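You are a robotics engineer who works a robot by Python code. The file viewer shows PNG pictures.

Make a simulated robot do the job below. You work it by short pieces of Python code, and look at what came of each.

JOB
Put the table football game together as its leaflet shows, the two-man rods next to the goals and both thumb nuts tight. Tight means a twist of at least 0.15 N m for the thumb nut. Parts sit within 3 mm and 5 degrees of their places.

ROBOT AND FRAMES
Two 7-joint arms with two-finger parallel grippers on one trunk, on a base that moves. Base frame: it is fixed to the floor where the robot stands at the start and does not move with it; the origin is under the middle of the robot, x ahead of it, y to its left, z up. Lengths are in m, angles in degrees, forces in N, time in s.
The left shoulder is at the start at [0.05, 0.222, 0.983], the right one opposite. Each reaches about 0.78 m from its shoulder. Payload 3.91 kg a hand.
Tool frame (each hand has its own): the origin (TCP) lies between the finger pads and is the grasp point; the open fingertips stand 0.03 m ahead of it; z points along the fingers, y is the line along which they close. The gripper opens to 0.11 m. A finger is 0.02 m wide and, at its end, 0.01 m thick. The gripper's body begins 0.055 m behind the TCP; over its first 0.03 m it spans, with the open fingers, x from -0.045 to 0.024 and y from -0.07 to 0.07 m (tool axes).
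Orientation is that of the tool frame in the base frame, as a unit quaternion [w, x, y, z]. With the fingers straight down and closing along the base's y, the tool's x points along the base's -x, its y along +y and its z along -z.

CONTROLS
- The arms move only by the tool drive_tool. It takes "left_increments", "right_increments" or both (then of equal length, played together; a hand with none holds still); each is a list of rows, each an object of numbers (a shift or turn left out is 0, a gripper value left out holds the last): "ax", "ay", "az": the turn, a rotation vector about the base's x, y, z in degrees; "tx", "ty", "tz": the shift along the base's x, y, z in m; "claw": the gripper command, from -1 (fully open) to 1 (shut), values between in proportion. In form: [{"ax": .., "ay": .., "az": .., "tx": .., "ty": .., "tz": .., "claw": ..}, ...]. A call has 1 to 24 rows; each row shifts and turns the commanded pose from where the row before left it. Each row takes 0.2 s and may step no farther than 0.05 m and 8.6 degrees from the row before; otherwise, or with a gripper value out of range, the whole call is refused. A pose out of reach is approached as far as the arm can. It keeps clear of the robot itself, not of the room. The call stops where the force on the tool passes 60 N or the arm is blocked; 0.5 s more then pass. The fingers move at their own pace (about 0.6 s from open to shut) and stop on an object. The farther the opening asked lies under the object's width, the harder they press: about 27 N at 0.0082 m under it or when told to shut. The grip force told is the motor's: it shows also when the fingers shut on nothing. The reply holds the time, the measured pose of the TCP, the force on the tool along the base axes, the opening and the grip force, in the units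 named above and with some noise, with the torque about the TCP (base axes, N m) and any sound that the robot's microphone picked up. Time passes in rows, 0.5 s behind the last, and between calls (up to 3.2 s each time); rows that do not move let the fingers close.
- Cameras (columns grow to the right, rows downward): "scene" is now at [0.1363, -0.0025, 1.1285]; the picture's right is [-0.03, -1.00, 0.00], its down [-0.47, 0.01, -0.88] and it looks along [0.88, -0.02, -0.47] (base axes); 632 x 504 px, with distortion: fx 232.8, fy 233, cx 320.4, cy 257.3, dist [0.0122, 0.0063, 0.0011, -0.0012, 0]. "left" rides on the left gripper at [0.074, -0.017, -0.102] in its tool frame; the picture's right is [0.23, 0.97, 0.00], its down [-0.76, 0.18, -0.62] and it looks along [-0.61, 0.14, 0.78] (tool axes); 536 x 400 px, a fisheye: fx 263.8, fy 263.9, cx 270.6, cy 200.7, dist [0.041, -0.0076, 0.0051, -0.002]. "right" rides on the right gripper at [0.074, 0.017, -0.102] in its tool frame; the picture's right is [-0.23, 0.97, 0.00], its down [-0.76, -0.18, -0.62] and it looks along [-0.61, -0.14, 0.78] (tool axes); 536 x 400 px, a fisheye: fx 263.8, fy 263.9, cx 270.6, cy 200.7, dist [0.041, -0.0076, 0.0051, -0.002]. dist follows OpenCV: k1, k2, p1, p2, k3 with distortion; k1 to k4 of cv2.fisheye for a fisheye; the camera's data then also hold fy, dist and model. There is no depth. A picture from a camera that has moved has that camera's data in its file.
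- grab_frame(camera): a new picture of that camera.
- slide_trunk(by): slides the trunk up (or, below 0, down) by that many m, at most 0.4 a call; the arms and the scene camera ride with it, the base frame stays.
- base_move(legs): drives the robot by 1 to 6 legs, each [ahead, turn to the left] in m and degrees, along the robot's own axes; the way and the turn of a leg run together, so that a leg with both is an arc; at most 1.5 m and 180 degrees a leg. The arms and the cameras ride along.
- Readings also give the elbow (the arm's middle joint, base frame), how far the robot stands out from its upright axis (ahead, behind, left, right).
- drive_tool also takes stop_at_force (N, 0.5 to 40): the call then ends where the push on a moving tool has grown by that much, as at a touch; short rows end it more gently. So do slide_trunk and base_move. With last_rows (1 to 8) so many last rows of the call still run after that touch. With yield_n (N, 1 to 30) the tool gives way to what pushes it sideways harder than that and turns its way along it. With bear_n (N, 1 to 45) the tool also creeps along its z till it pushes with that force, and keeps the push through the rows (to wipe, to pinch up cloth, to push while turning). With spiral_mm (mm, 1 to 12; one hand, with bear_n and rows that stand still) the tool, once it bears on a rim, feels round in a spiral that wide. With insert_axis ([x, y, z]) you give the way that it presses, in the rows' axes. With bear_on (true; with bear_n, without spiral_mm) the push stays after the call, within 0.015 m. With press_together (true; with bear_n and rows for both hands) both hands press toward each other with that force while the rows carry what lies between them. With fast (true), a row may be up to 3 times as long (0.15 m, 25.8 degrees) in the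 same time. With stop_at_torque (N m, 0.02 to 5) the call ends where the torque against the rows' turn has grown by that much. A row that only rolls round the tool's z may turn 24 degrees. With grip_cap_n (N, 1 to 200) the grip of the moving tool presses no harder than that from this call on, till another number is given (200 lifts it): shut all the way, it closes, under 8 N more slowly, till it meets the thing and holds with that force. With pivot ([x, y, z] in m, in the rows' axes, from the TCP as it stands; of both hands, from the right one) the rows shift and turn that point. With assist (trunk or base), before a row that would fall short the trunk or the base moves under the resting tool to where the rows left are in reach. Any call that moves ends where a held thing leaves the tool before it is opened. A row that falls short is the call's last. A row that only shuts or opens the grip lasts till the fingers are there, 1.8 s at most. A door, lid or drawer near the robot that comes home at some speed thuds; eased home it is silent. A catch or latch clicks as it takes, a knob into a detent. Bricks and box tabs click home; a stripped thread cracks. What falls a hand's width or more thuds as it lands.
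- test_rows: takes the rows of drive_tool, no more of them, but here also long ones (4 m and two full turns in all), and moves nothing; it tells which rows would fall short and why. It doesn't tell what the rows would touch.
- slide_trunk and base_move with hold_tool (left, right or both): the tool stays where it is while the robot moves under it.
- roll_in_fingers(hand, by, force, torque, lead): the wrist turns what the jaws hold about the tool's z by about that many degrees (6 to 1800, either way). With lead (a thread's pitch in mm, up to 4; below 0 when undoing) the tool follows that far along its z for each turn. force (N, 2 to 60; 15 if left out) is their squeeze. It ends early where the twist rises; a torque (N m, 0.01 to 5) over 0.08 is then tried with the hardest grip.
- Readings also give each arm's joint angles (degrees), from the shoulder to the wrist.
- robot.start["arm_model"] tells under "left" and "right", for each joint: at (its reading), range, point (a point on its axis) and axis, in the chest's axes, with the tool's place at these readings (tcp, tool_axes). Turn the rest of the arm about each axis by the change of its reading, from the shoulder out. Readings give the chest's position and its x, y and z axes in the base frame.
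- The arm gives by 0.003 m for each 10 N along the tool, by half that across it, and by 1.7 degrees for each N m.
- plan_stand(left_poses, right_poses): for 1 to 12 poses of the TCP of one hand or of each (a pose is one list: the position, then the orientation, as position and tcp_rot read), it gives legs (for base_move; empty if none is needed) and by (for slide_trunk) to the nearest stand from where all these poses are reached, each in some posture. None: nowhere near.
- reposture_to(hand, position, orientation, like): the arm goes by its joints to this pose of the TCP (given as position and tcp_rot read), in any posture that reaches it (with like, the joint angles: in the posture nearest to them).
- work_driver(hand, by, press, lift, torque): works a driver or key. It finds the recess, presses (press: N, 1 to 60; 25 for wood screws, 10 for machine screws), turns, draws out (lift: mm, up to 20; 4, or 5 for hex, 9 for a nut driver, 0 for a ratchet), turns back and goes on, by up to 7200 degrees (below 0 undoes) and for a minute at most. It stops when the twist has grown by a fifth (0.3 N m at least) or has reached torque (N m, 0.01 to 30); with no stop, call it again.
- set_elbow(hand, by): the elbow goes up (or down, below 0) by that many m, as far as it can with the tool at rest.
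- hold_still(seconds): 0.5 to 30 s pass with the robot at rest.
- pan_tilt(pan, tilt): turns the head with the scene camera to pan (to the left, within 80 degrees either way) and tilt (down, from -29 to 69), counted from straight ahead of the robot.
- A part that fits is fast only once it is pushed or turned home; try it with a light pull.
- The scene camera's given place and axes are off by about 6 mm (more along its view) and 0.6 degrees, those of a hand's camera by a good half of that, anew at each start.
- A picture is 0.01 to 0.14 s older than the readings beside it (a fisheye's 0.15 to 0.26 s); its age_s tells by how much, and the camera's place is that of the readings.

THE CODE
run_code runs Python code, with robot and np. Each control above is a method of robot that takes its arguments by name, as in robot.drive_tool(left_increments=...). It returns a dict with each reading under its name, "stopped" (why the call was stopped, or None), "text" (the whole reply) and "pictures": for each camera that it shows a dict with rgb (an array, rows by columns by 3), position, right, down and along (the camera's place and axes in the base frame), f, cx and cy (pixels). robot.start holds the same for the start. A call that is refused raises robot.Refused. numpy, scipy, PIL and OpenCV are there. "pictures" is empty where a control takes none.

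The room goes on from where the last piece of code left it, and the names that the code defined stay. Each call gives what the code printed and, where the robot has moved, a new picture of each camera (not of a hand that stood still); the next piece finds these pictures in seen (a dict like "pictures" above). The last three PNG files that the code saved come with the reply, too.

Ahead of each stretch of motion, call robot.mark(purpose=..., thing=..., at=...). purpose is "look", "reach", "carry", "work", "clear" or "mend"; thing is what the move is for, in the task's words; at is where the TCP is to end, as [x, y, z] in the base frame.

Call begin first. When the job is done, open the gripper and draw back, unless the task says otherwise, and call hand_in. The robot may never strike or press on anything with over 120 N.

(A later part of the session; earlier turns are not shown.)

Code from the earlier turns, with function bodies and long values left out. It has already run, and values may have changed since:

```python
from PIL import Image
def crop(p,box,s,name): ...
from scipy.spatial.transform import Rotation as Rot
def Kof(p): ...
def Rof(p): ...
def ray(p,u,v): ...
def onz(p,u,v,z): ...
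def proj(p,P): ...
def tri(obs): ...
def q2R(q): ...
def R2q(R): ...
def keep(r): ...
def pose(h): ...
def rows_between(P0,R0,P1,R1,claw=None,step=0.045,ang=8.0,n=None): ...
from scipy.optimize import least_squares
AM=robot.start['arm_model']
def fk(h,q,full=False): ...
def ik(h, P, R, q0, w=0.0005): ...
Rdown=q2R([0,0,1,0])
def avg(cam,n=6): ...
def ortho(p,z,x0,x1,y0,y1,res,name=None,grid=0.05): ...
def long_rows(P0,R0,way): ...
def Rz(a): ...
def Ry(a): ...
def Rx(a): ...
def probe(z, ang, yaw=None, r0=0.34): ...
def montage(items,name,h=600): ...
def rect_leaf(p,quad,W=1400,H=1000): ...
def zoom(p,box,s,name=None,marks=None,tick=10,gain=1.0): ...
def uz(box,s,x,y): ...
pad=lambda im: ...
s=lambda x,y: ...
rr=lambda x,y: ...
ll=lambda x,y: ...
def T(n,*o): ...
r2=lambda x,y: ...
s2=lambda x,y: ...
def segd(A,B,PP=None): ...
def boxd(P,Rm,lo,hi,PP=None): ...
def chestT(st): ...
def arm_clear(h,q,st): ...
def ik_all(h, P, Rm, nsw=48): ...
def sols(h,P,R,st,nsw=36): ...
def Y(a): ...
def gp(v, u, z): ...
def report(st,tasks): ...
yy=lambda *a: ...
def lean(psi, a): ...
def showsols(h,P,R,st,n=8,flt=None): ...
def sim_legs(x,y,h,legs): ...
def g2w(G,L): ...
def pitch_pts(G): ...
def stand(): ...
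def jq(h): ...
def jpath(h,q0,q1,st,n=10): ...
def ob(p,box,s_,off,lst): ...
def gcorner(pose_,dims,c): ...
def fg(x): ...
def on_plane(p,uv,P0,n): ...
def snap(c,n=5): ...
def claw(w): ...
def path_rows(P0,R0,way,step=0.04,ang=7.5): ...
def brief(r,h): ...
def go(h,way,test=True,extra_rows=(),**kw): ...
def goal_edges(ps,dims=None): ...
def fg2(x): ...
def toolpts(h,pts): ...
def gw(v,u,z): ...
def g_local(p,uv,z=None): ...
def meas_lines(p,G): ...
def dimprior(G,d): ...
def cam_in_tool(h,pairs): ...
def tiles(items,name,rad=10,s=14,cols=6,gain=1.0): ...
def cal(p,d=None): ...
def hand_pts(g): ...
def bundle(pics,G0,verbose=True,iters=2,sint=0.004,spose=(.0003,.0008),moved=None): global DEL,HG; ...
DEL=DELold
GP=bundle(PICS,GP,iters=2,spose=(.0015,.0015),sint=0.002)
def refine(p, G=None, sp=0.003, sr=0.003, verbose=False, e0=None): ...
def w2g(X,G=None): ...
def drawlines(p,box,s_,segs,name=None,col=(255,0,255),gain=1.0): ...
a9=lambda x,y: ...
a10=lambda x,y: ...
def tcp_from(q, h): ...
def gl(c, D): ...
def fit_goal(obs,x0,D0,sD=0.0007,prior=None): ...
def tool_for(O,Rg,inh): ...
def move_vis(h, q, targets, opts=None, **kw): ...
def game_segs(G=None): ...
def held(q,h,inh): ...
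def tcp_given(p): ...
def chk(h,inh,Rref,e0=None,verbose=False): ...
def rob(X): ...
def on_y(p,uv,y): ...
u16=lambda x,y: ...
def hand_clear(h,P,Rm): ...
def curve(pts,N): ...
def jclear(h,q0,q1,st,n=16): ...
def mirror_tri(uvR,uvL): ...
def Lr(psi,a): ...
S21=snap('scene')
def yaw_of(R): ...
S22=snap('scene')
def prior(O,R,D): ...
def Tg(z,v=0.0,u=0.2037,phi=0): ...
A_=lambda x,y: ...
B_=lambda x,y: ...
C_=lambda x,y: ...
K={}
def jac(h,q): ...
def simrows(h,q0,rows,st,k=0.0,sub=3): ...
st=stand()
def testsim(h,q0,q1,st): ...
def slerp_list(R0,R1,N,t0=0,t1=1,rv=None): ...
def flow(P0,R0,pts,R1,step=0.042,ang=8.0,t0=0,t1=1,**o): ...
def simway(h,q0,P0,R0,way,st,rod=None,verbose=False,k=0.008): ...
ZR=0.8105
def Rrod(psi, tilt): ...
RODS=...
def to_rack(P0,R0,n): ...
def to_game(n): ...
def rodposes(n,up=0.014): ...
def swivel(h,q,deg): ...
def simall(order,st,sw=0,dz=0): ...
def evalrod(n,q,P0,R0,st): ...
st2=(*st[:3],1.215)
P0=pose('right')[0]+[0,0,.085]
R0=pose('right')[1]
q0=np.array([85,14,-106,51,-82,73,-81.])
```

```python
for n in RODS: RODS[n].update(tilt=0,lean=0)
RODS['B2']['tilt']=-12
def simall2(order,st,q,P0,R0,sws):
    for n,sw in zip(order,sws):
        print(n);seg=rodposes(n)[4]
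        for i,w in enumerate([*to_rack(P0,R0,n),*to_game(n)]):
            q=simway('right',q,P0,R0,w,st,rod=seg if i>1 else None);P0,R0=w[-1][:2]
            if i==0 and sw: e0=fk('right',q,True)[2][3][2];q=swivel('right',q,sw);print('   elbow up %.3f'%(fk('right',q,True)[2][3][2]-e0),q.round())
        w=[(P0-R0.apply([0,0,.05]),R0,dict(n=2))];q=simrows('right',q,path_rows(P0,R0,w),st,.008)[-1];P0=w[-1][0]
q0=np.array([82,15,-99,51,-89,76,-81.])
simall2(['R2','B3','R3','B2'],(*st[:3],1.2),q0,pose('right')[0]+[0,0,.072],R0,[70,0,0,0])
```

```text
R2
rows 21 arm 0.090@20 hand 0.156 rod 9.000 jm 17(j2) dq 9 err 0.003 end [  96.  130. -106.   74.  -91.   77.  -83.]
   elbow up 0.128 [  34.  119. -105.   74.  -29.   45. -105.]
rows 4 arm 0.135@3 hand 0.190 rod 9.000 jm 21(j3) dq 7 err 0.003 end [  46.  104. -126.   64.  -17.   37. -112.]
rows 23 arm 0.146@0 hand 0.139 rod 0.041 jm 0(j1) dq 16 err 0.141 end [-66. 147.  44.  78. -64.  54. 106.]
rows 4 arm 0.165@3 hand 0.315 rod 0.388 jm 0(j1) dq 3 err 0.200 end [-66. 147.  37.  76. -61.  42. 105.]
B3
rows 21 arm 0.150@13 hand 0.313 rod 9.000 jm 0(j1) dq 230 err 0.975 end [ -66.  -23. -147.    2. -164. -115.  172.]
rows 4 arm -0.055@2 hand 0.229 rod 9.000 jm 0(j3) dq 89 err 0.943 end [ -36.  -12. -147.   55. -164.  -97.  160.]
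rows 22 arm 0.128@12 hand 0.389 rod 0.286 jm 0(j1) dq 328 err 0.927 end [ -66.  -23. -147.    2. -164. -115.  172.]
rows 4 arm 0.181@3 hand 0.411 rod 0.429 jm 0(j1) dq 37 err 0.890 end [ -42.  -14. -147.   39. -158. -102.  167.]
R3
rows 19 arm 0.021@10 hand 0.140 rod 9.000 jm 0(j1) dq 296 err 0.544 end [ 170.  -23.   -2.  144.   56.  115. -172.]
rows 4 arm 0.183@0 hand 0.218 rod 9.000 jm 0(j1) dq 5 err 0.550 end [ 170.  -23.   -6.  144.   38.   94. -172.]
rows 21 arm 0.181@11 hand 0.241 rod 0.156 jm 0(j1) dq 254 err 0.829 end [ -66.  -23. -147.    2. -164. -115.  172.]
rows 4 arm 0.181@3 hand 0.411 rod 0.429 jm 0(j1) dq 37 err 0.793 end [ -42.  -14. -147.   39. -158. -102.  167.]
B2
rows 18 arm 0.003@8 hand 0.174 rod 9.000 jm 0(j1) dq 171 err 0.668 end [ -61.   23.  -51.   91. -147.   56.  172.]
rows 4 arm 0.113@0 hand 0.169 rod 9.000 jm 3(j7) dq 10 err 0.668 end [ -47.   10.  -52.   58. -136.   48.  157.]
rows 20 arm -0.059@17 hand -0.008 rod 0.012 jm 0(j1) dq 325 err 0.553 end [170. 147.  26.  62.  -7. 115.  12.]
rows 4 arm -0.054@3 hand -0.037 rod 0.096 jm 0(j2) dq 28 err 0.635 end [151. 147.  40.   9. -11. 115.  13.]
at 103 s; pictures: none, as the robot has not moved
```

```python
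RODS['B3'].update(tilt=0,lean=0,s=0.029);RODS['R2'].update(tilt=-12,lean=0);RODS['R3'].update(tilt=-22,lean=0);RODS['B2'].update(tilt=-25,lean=0,s=0.0)
def to_rack(P0,R0,n):
    Pp,Rp,Pq,Rq,seg=rodposes(n);g0=w2g(P0);pre=Pp-Rp.apply([0,0,0.085])
    return flow(P0,R0,[gw(.12,min(g0[1],0.1)-0.06,.965),gw(.23,-.33,.98),pre],Rp),[(Pp,Rp,dict(step=.02))]
def to_game(n):
    Pp,Rp,Pq,Rq,seg=rodposes(n);up=Pp+[0,0,0.07];hov=Pq+[0,0,0.06]
    return [(up,Rp,dict(step=.025))]+flow(up,Rp,[gw(max(.22,RODS[n]['v']-.04),-.40,.94),gw(.2,-.20,.96),gw(.10,(RODS[n]['u']-.10)/2+0.03,.94),hov],Rq,t0=.35),[(Pq,Rq,dict(step=.02))]
for order in(['B3','R2','R3','B2'],):
    simall2(order,(*st[:3],1.232),q0,pose('right')[0]+[0,0,.104],R0,[0,0,0,0])
```

```text
B3
rows 20 arm 0.135@19 hand 0.135 rod 9.000 jm 24(j3) dq 13 err 0.003 end [  95.  112. -123.   55.  -75.   66.  -87.]
rows 5 arm 0.071@4 hand 0.250 rod 9.000 jm 0(j3) dq 15 err 0.031 end [ 135.  114. -147.   40.  -86.   64.  -93.]
rows 21 arm 0.083@0 hand 0.164 rod 0.223 jm 8(j3) dq 12 err 0.031 end [  87.   41. -112.   95.  -93.   61.  -61.]
rows 4 arm 0.118@3 hand 0.245 rod 0.304 jm 34(j3) dq 2 err 0.031 end [  80.   37. -113.   88.  -97.   55.  -62.]
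R2
rows 19 arm 0.124@18 hand 0.170 rod 9.000 jm 24(j3) dq 13 err 0.031 end [ 103.  112. -123.   46.  -76.   80.  -94.]
rows 5 arm 0.085@4 hand 0.236 rod 9.000 jm 0(j3) dq 6 err 0.038 end [ 124.  114. -147.   40.  -75.   71.  -97.]
rows 23 arm 0.099@0 hand 0.170 rod 0.090 jm 9(j3) dq 12 err 0.038 end [  82.   27. -103.   72.  -99.   66.  113.]
rows 3 arm 0.112@2 hand 0.332 rod 0.398 jm 43(j3) dq 3 err 0.038 end [  75.   24. -104.   64. -101.   61.  111.]
R3
rows 21 arm 0.132@0 hand 0.194 rod 9.000 jm 19(j3) dq 13 err 0.038 end [  96.  111. -128.   42.  -65.   85.  -98.]
rows 5 arm 0.095@4 hand 0.203 rod 9.000 jm 0(j3) dq 4 err 0.043 end [ 112.  115. -147.   44.  -66.   75.  -99.]
rows 21 arm 0.085@20 hand 0.136 rod 0.093 jm 9(j3) dq 21 err 0.043 end [  73.   63. -102.  123. -127.   64.  135.]
rows 4 arm 0.055@3 hand 0.126 rod 0.221 jm 22(j4) dq 2 err 0.043 end [  65.   59. -103.  116. -135.   57.  138.]
B2
rows 17 arm 0.089@0 hand 0.111 rod 9.000 jm 20(j4) dq 17 err 0.043 end [  84.  121. -118.   67.  -66.   80.  -86.]
rows 5 arm 0.095@4 hand 0.152 rod 9.000 jm 11(j3) dq 4 err 0.043 end [  93.  121. -136.   69.  -66.   68.  -87.]
rows 21 arm 0.107@0 hand 0.110 rod 0.135 jm 17(j3) dq 8 err 0.043 end [ 74.  61. -98. 109. -93.  87. -67.]
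rows 3 arm 0.085@2 hand 0.112 rod 0.135 jm 30(j6) dq 3 err 0.043 end [  67.   57. -101.  102.  -98.   80.  -69.]
at 103 s; pictures: none, as the robot has not moved
```

```python
P,R=pose('right')
robot.mark(purpose='clear',thing='goal (left end)',at=(P+[0,0,.055]).tolist())
r=go('right',[(P+[0,0,0.006],R,dict(claw=claw(0.024),n=2))])
r=keep(robot.slide_trunk(by=0.052));st=stand()
n='B3';Pp,Rp,Pq,Rq,seg=rodposes(n)
P0,R0=pose('right');w1,w2=to_rack(P0,R0,n)
simway('right',jq('right'),P0,R0,w1,st)
robot.mark(purpose='reach',thing='blue three-man rod',at=Pp.tolist())
r=go('right',w1)
Rk=snap('right');zoom(Rk,(60,0,480,260),3.4,'a.png',marks=proj(cal(Rk),[K[k] for k in K]))
```

```text
right P [0.8031 0.1818 0.8332] F [0.4, -0.5, 0.0] M [-0.03, 0.02, 0.0] w 0.0241 gf 0.1 
  q [77.6, 12.2, -100.3, 45.1, -89.4, 72.3, -83.6] el [0.7843, -0.093, 1.1096] clr 0.091 0.382 stopped: None t 103.3 chest z 1.1776
  >> stops so far: 1
  err mm [ 0.4 -1.9  0. ] deg [0. 0. 0.]
rows 21 arm 0.083@20 hand 0.134 rod 9.000 jm 25(j6) dq 12 err 0.003 end [  97.  116. -109.   60.  -87.   78.  -84.]
right P [ 1.029  -0.578   0.9102] F [0.0, -0.2, -0.9] M [0.01, 0.02, -0.03] w 0.0241 gf 0.1 
  q [100.6, 117.3, -109.7, 59.8, -88.6, 78.9, -84.7] el [0.7459, -0.5544, 1.1576] clr 0.077 0.246 stopped: None t 109.0 chest z 1.184
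  >> stops so far: 2
  err mm [0.3 0.6 0.7] deg [0.42 0.22 0.23]
at 109 s; pictures: scene, right, left, a.png
```

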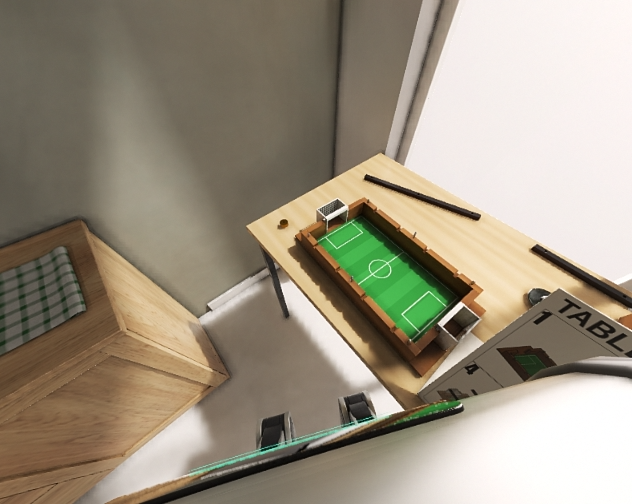

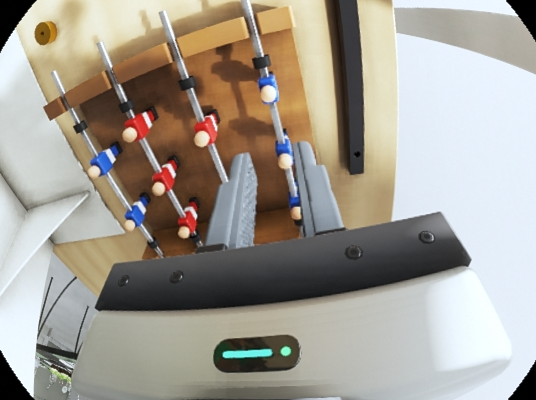

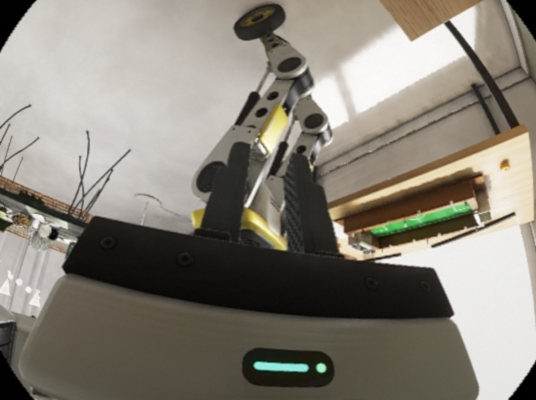

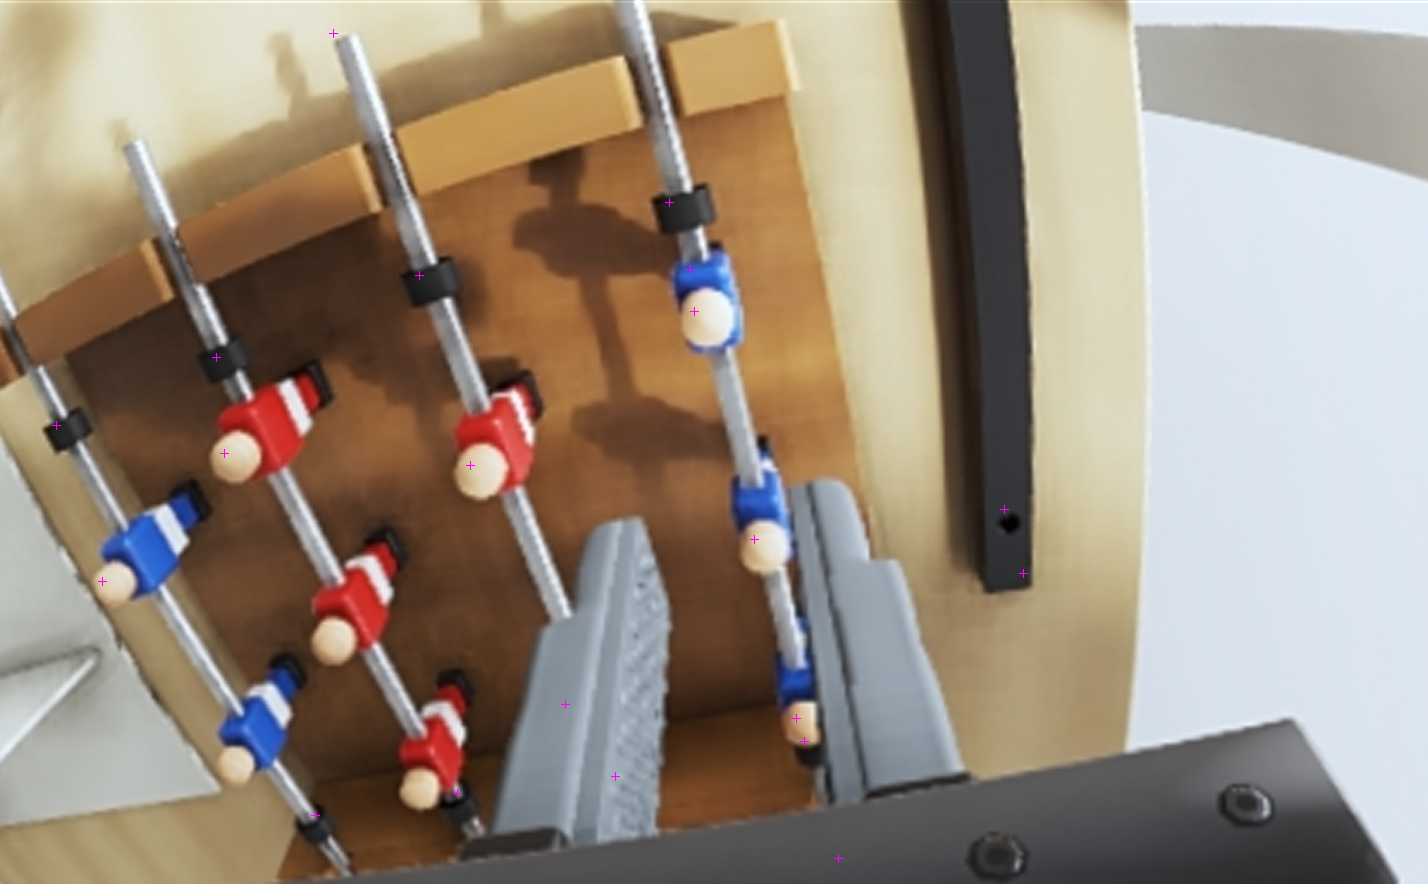

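```python
S23=snap('scene',8)
Image.fromarray(np.hstack([zoom(S21,(270,170,500,410),3.2),zoom(S23,(270,170,500,410),3.2)])).save('a.png')
zoom(S23,(285,180,385,260),12,'b.png')
Image.fromarray(np.hstack([zoom(S21,(400,260,632,420),3.2),zoom(S23,(400,260,632,420),3.2)])).save('c.png')
```

```text
at 109 s; pictures: a.png, b.png, c.png
```

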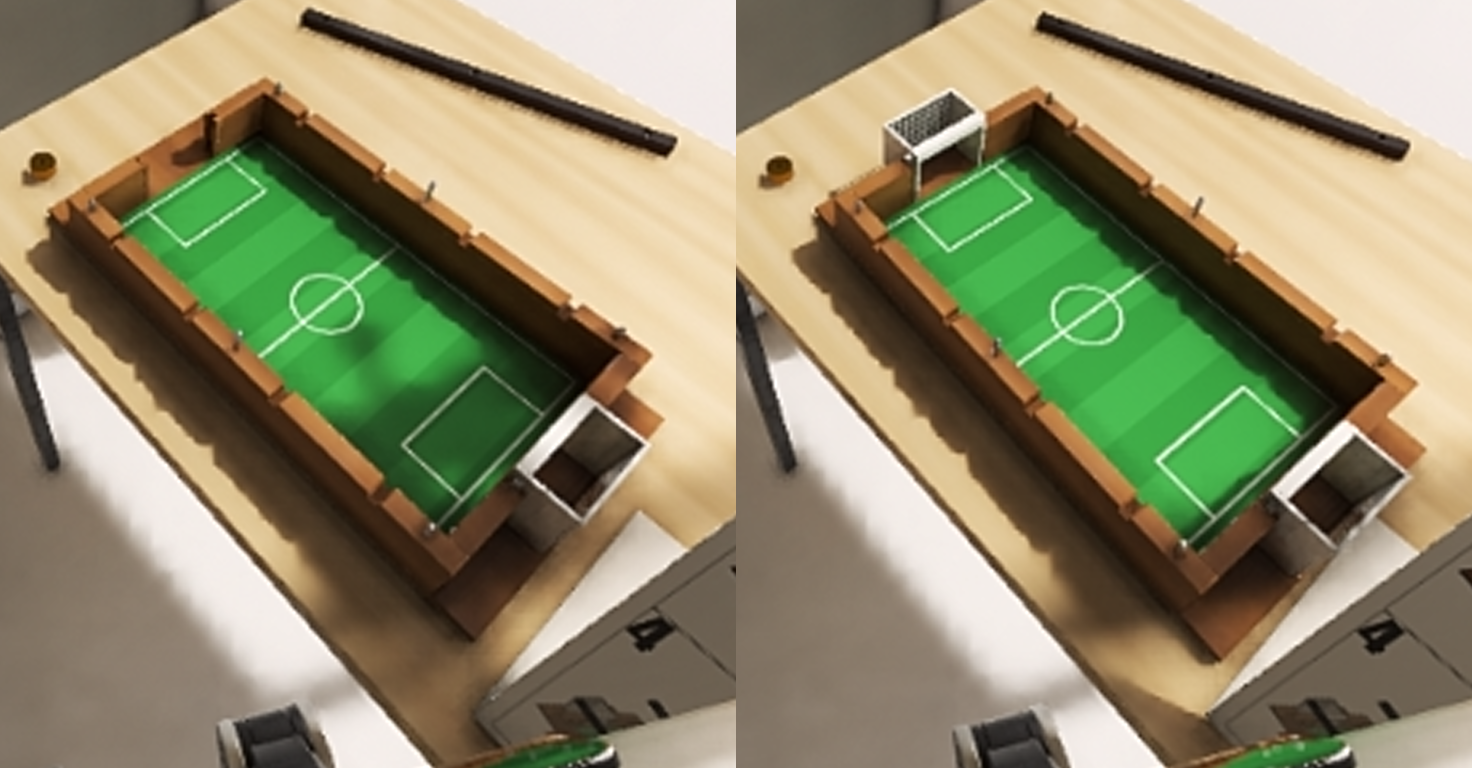

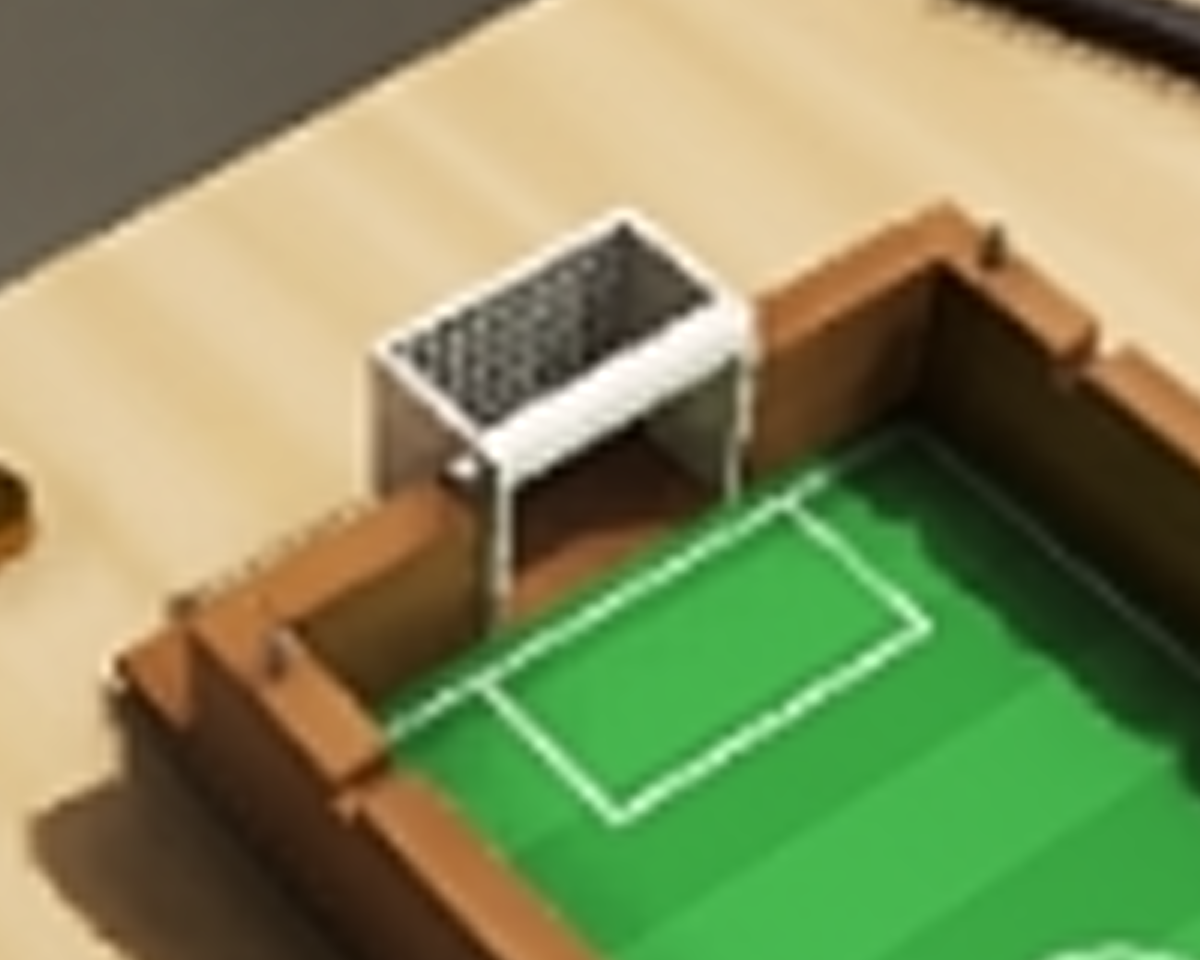

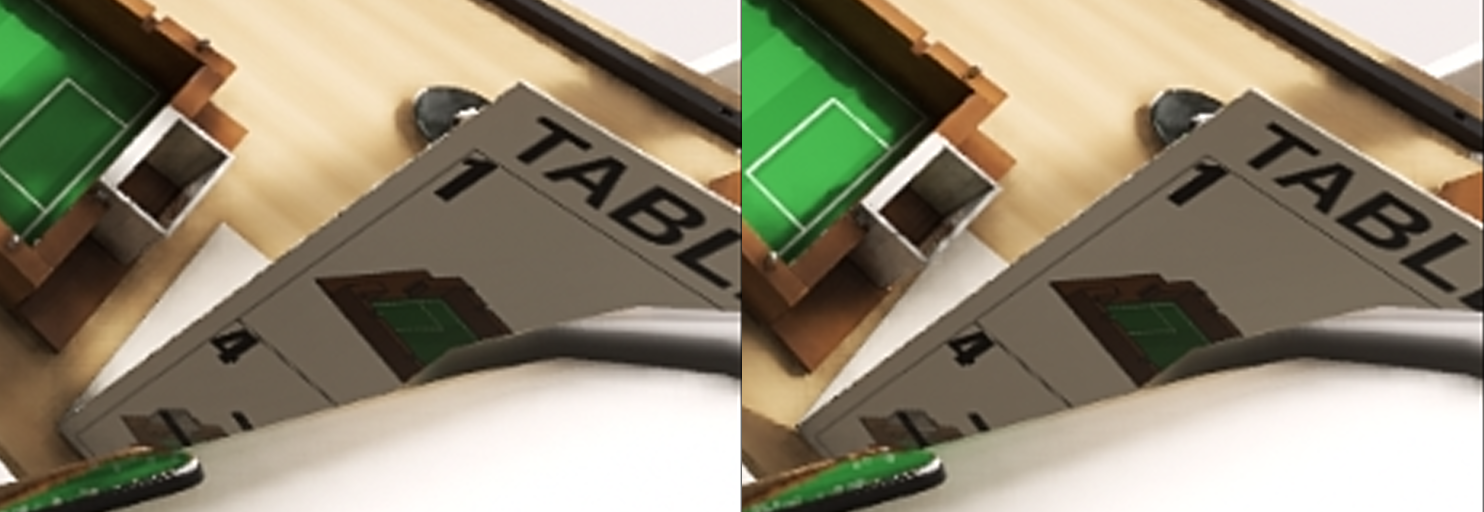

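```python
GP0=GP.copy()
def fit_game(p,G,e=None):
    G=G.copy();d=DEL[p['cam']]+(np.r_[e,0,0,0] if e is not None else 0);DEL['tmp']=d
    for it in range(4):
        m=meas_lines(dict(p,cam='tmp'),G);q_=cal(p,d)
        def f(x):
            Gx=G.copy();Gx[[0,1,3]]=x;return ((proj(q_,pitch_pts(Gx)[0][m[:,0].astype(int)])-m[:,1:3])*m[:,3:5]).sum(1)
        s_=least_squares(f,G[[0,1,3]],loss='soft_l1',f_scale=.5);G[[0,1,3]]=s_.x
    print('fit',G[:4],len(m),s_.fun.std().round(2));return G
e22=refine(S22)['e']
G=GP.copy();G[:2]=onz(cal(S23,DEL['scene']+np.r_[e22,0,0,0]),380,268.3,GP[2])[:2];G[3]-=1
G=fit_game(S23,G,e22);print('shift',G[:4]-GP0[:4])
GP=G
def goal_segs(su):
    S=[];W=lambda a,b,c:g2w(GP,[b*.0388,su*(.2037-a*.024),-.001+c*.062])[0]
    for a,b in[((1,1),(1,-1)),((1,-1),(-1,-1)),((-1,-1),(-1,1)),((-1,1),(1,1))]: S.append((W(*a,1),W(*b,1)))
    for b in(1,-1): S.append((W(1,b,0),W(1,b,1)))
    return S
qs=refine(S23,e0=e22,verbose=True)
Image.fromarray(np.hstack([drawlines(qs,(305,185,365,245),12,goal_segs(1)),drawlines(qs,(425,290,485,350),12,goal_segs(-1))])).save('a.png')
```

```text
fit [ 0.7897 -0.0208  0.7697 -9.6875] 71 0.06
shift [ 0.0083 -0.0194  0.     -3.2907]
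refine n 71 rms 0.06 shift(world) mm [ 1.3  4.  -1.5] rot [ 0.1  -0.03 -0.01]
at 109 s; pictures: a.png
```

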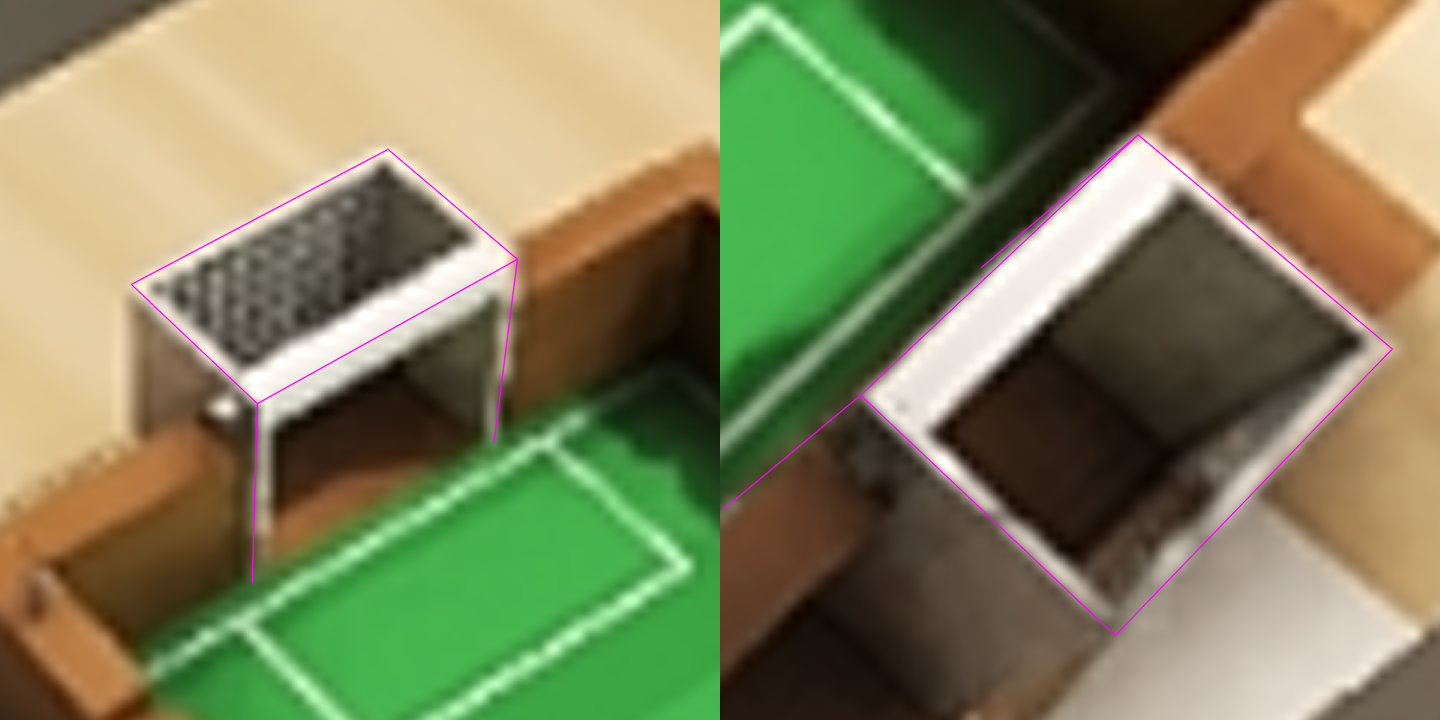

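```python
def rk(v,u,z): return np.r_[g2w(GP0,[v,u,0])[0,:2],z]
def ok(r):
    keep(r)
    if r['stopped']: print(r['text']);raise RuntimeError('stopped: '+str(r['stopped']))
    return r
RK={}
for n,v in(('B2',.130),('R3',.190),('R2',.250),('B3',.310)):
    RK[n+' c1']=rk(v,-.495,ZR);RK[n+' c2']=rk(v,-.655,ZR)
    for i,s_ in enumerate((.058,0,-.058) if n[1]=='3' else (.036,-.036)): RK[n+' h%d'%(i+1)]=rk(v,-.575+s_,ZR+.016)
def refine_pts(p,pairs,sp=.004,sr=.005):
    d0=DEL[p['cam']];X=np.array([a for a,b in pairs]);U=np.array([b for a,b in pairs])
    s_=least_squares(lambda e:np.r_[(proj(cal(p,d0+np.r_[e,0,0,0]),X)-U).ravel()/.5,e[:3]/sp,e[3:]/sr],np.zeros(6),x_scale=1e-3,loss='soft_l1',f_scale=2)
    q=cal(p,d0+np.r_[s_.x,0,0,0]);q['e']=s_.x
    print('res',(s_.fun[:-6]*.5).round(1),'shift',((q['position']-cal(p)['position'])*1e3).round(1),np.degrees(Rof(q)@s_.x[3:]).round(2));return q
pk={'B3 c1':(686,208),'B3 h1':(707,318),'B3 h2':(764,546),'B3 h3':(803,722),'R2 c1':(432,281),'R2 h1':(481,471),'R3 c1':(226,359),'R3 h1':(236,458),'R3 h2':(334,641),'R3 h3':(420,788),'B2 c1':(66,430),'B2 h1':(115,584),'B2 h2':(235,764),'B2 c2':(314,827)}
q=refine_pts(Rk,[(RK[k],uz((60,0),3.4,*v)) for k,v in pk.items()])
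def rodposes(n,up=0.014):
    d=RODS[n];red=n[0]=='R';Rp=Rz(GP0[3]-90)*Rrod(0,d['tilt']);Rq=Rz((-90 if red else 90)+GP[3]-GP0[3])*Rp;sv=1 if red else -1
    Pp=rk(d['v'],-.575+d['s'],ZR)-Rp.apply([0,0,up]);Pq=gw(sv*d['s'],d['u'],GP[2]+0.042)-Rq.apply([0,0,up])
    seg=[Rp.inv().apply(rk(d['v'],-.575+e,ZR)-Pp) for e in(.14,-.2)]
    return Pp,Rp,Pq,Rq,seg
def to_rack(P0,R0,n):
    Pp,Rp,Pq,Rq,seg=rodposes(n);g0=w2g(P0,GP0);pre=Pp-Rp.apply([0,0,0.075])
    return flow(P0,R0,[rk(.12,min(g0[1],0.1)-0.06,.965),rk(.23,-.33,.98),pre],Rp),[(Pp,Rp,dict(step=.02))]
def to_game(n):
    Pp,Rp,Pq,Rq,seg=rodposes(n);up=Pp+[0,0,0.07];hov=Pq+[0,0,0.06]
    return [(up,Rp,dict(step=.025))]+flow(up,Rp,[rk(max(.22,RODS[n]['v']-.04),-.40,.94),rk(.2,-.20,.96),rk(.10,(RODS[n]['u']-.10)/2+0.02,.94),hov],Rq,t0=.35),[(Pq,Rq,dict(step=.02))]
n='B3';Pp,Rp,Pq,Rq,seg=rodposes(n);st=stand()
simway('right',jq('right'),*pose('right'),[(Pp,Rp,dict(step=.02))],st)
r=move_vis('right',q,[(Pp+[0,0,.04],Rp),(Pp,Rp)],[dict(step=.023),dict(step=.014)])
Rk2=snap('right');zoom(Rk2,(150,0,400,260),4.2,'a.png')
```

```text
res [-0.6  0.2 -0.   0.1 -0.3  0.1  0.4  0.1  0.5 -0.3  0.   0.   0.2 -0.5 -0.1 -0.1 -0.2  0.2 -0.   0.3  0.7 -0.3 -0.5  0.3 -0.2  0.8  0.1 -1.1] shift [-2.1  3.5  1.5] [-0.27 -0.21 -0.54]
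rows 5 arm 0.054@4 hand 0.247 rod 9.000 jm 11(j3) dq 6 err 0.004 end [ 114.  113. -136.   51.  -82.   66.  -88.]
right P [ 1.0314 -0.5806  0.8219] F [0.2, -0.4, 0.9] M [-0.01, -0.01, 0.0] w 0.0241 gf 0.0 
  q [117.0, 112.9, -137.5, 48.1, -82.3, 66.7, -90.5] el [0.7686, -0.5333, 1.122] clr 0.051 0.264 stopped: None t 110.6 chest z 1.1835
  >> stops so far: 2
  err mm [ 0.1  0.6 -0.6] deg [-0.14 -0.2   0.09]
at 111 s; pictures: scene, right, a.png
```

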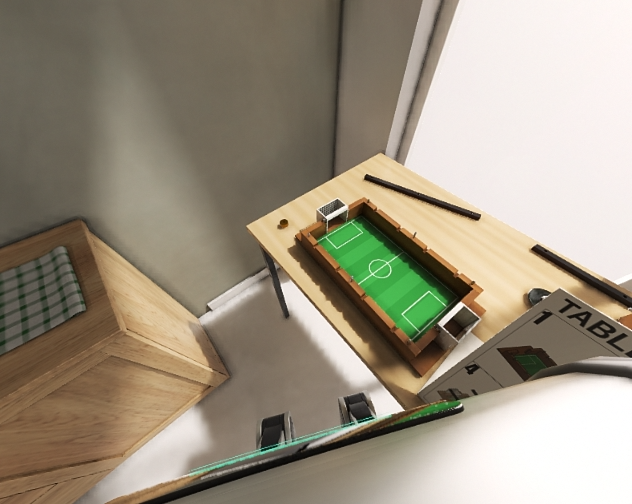

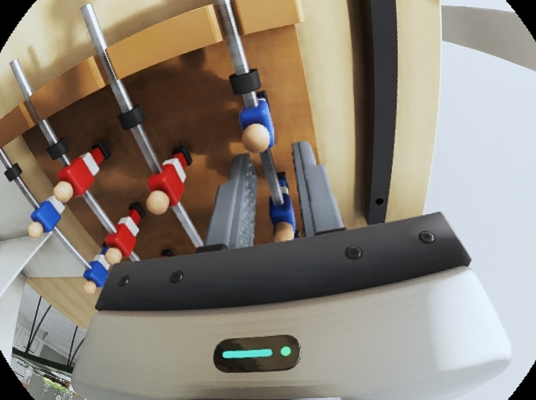

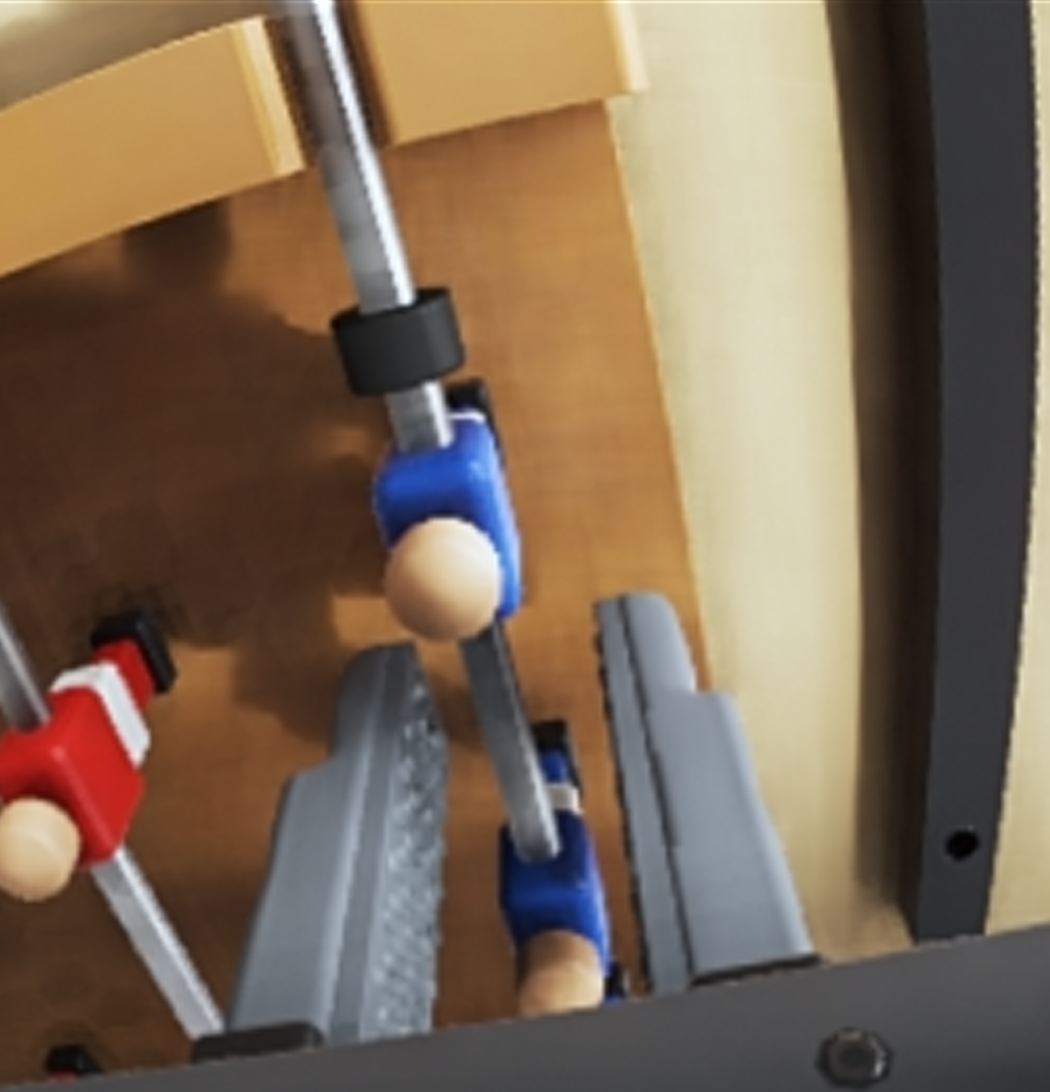

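```python
P,R=pose('right')
robot.mark(purpose='carry',thing='blue three-man rod',at=Pq.tolist())
r=ok(robot.drive_tool(right_increments=[dict(claw=1.0),{},dict(tz=0.008),dict(tz=0.014),dict(tz=0.022),dict(tz=0.026)]));brief(r,'right')
Rk3=snap('right');zoom(Rk3,(150,0,400,260),4.2,'a.png')
```

```text
right P [ 1.031  -0.5832  0.8925] F [0.1, -0.5, -0.2] M [0.02, -0.02, 0.03] w 0.0051 gf 27.0 
  q [103.5, 116.3, -114.4, 57.0, -88.0, 76.6, -86.6] el [0.7509, -0.5541, 1.1479] clr 0.072 0.250 stopped: None t 112.5 chest z 1.1836
  >> stops so far: 2
at 113 s; pictures: scene, right, a.png
```

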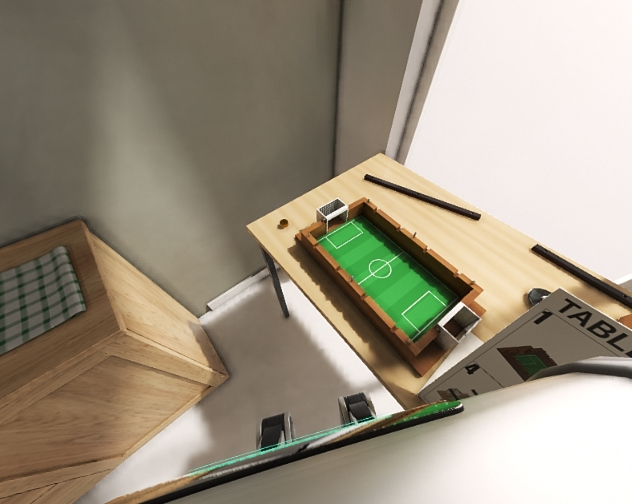

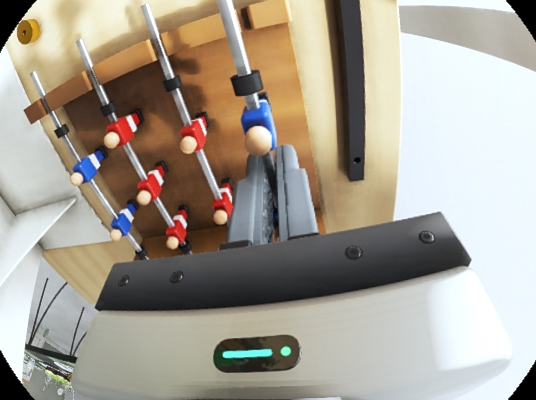

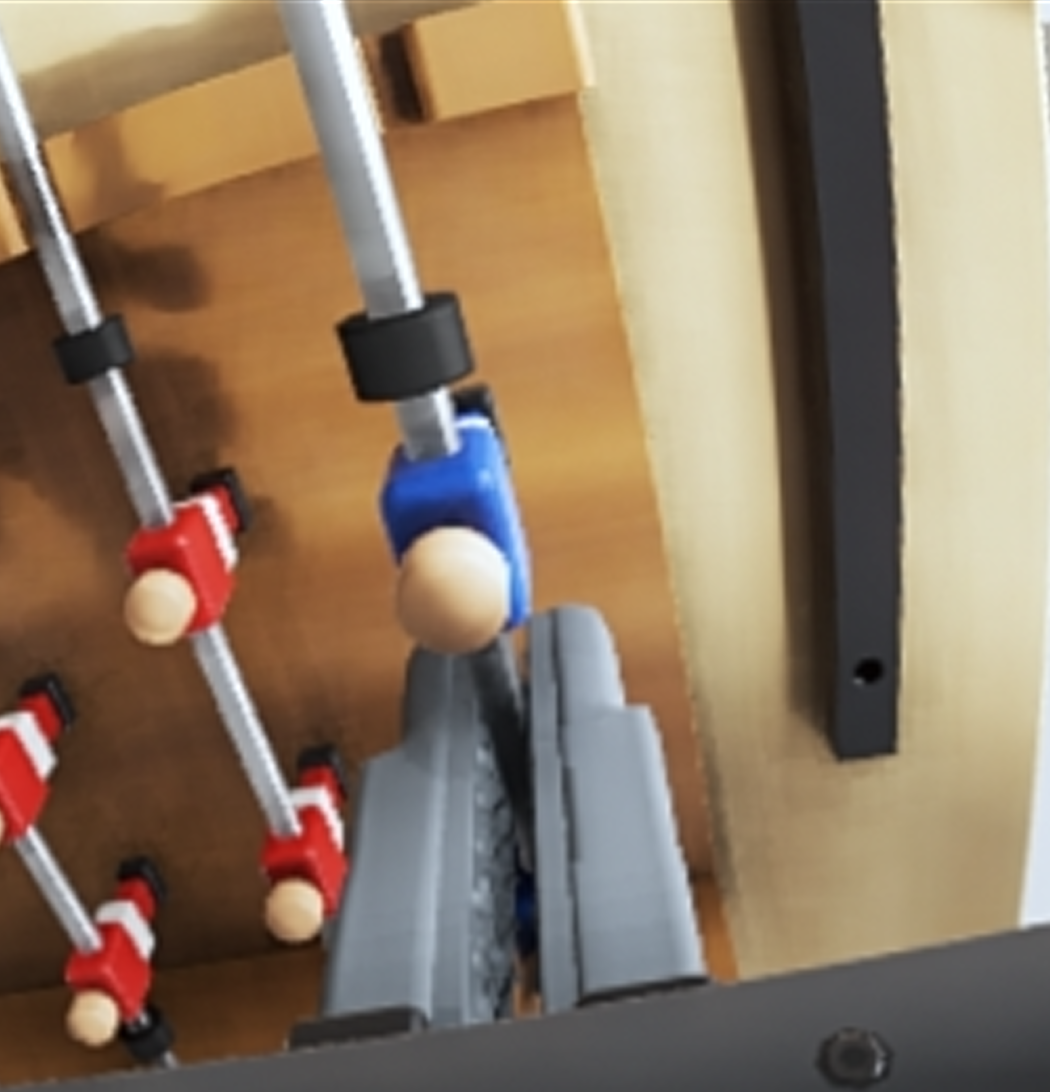

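```python
def carry_way(n,hov=0.04):
    Pp,Rp,Pq,Rq,seg=rodposes(n);P,R=pose('right')
    return flow(P,R,[rk(max(.22,RODS[n]['v']-.04),-.40,.94),rk(.2,-.20,.96),rk(.10,(RODS[n]['u']-.12)/2+0.02,.945),Pq+[0,0,hov+.035],Pq+[0,0,hov]],Rq,t0=.3,t1=.92)
w=carry_way(n);simway('right',jq('right'),*pose('right'),w,st,rod=seg)
r=ok(go('right',w))
Rh=snap('right');Sh=snap('scene');q=refine(Rh,verbose=True);qs=refine(Sh,e0=e22,verbose=True)
drawlines(q,(0,0,536,260),2.7,game_segs(),'a.png');drawlines(qs,(290,180,470,330),7,game_segs(),'b.png')
```

```text
rows 18 arm 0.077@0 hand 0.138 rod 0.198 jm 28(j2) dq 11 err 0.003 end [  82.   43. -104.  101. -100.   72.  -54.]
Traceback (most recent call last):
  File "code91", line 6, in <module>
    r=ok(go('right',w))
         ~~^^^^^^^^^^^
  File "code29", line 31, in go
    r=keep(robot.drive_tool(**{h+'_increments':rows},**kw));brief(r,h)
           ~~~~~~~~~~~~~~~~^^^^^^^^^^^^^^^^^^^^^^^^^^^^^^^
Refused: row 16 steps farther than a row can; nothing moved
at 113 s; pictures: scene
```

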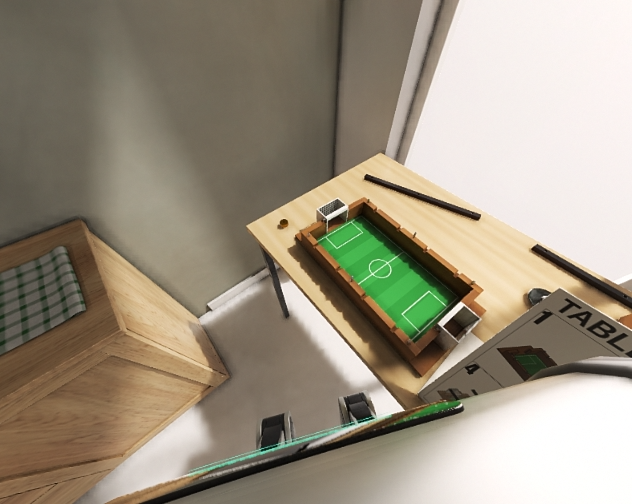

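```python
def curve(pts,N):
    from scipy.interpolate import PchipInterpolator
    pts=np.array(pts,float);d=np.r_[0,np.cumsum(np.linalg.norm(np.diff(pts,axis=0),axis=1))]
    F=PchipInterpolator(d/d[-1],pts)(np.linspace(0,1,400));s_=np.r_[0,np.cumsum(np.linalg.norm(np.diff(F,axis=0),axis=1))]
    t=np.arange(1,N+1)/N*s_[-1];return np.array([np.interp(t,s_,F[:,i]) for i in range(3)]).T
w=carry_way(n);simway('right',jq('right'),*pose('right'),w,st,rod=seg)
r=ok(go('right',w))
Rh=snap('right');Sh=snap('scene');q=refine(Rh,verbose=True);qs=refine(Sh,e0=e22,verbose=True)
drawlines(q,(0,0,536,260),2.7,game_segs(),'a.png');drawlines(qs,(290,180,470,330),7,game_segs(),'b.png')
```

```text
rows 18 arm 0.077@0 hand 0.138 rod 0.199 jm 28(j2) dq 11 err 0.003 end [  82.   43. -104.  101. -100.   72.  -54.]
right P [0.7688 0.0307 0.8658] F [-0.3, -0.2, -1.1] M [0.02, 0.08, 0.02] w 0.0051 gf 26.7 
  q [84.4, 42.3, -107.5, 100.3, -98.1, 70.2, -54.1] el [0.8707, -0.2177, 1.1564] clr 0.088 0.227 stopped: None t 116.7 chest z 1.1857
  >> stops so far: 2
  err mm [0.1 2.3 0.1] deg [-0.23  0.02 -0.07]
refine n 86 rms 0.15 shift(world) mm [-3.8  1.6 -0.5] rot [-0.29 -0.13 -0.07]
refine n 64 rms 0.08 shift(world) mm [ 1.1  4.1 -1.4] rot [ 0.09 -0.03 -0.01]
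at 117 s; pictures: scene, right, a.png, b.png
```

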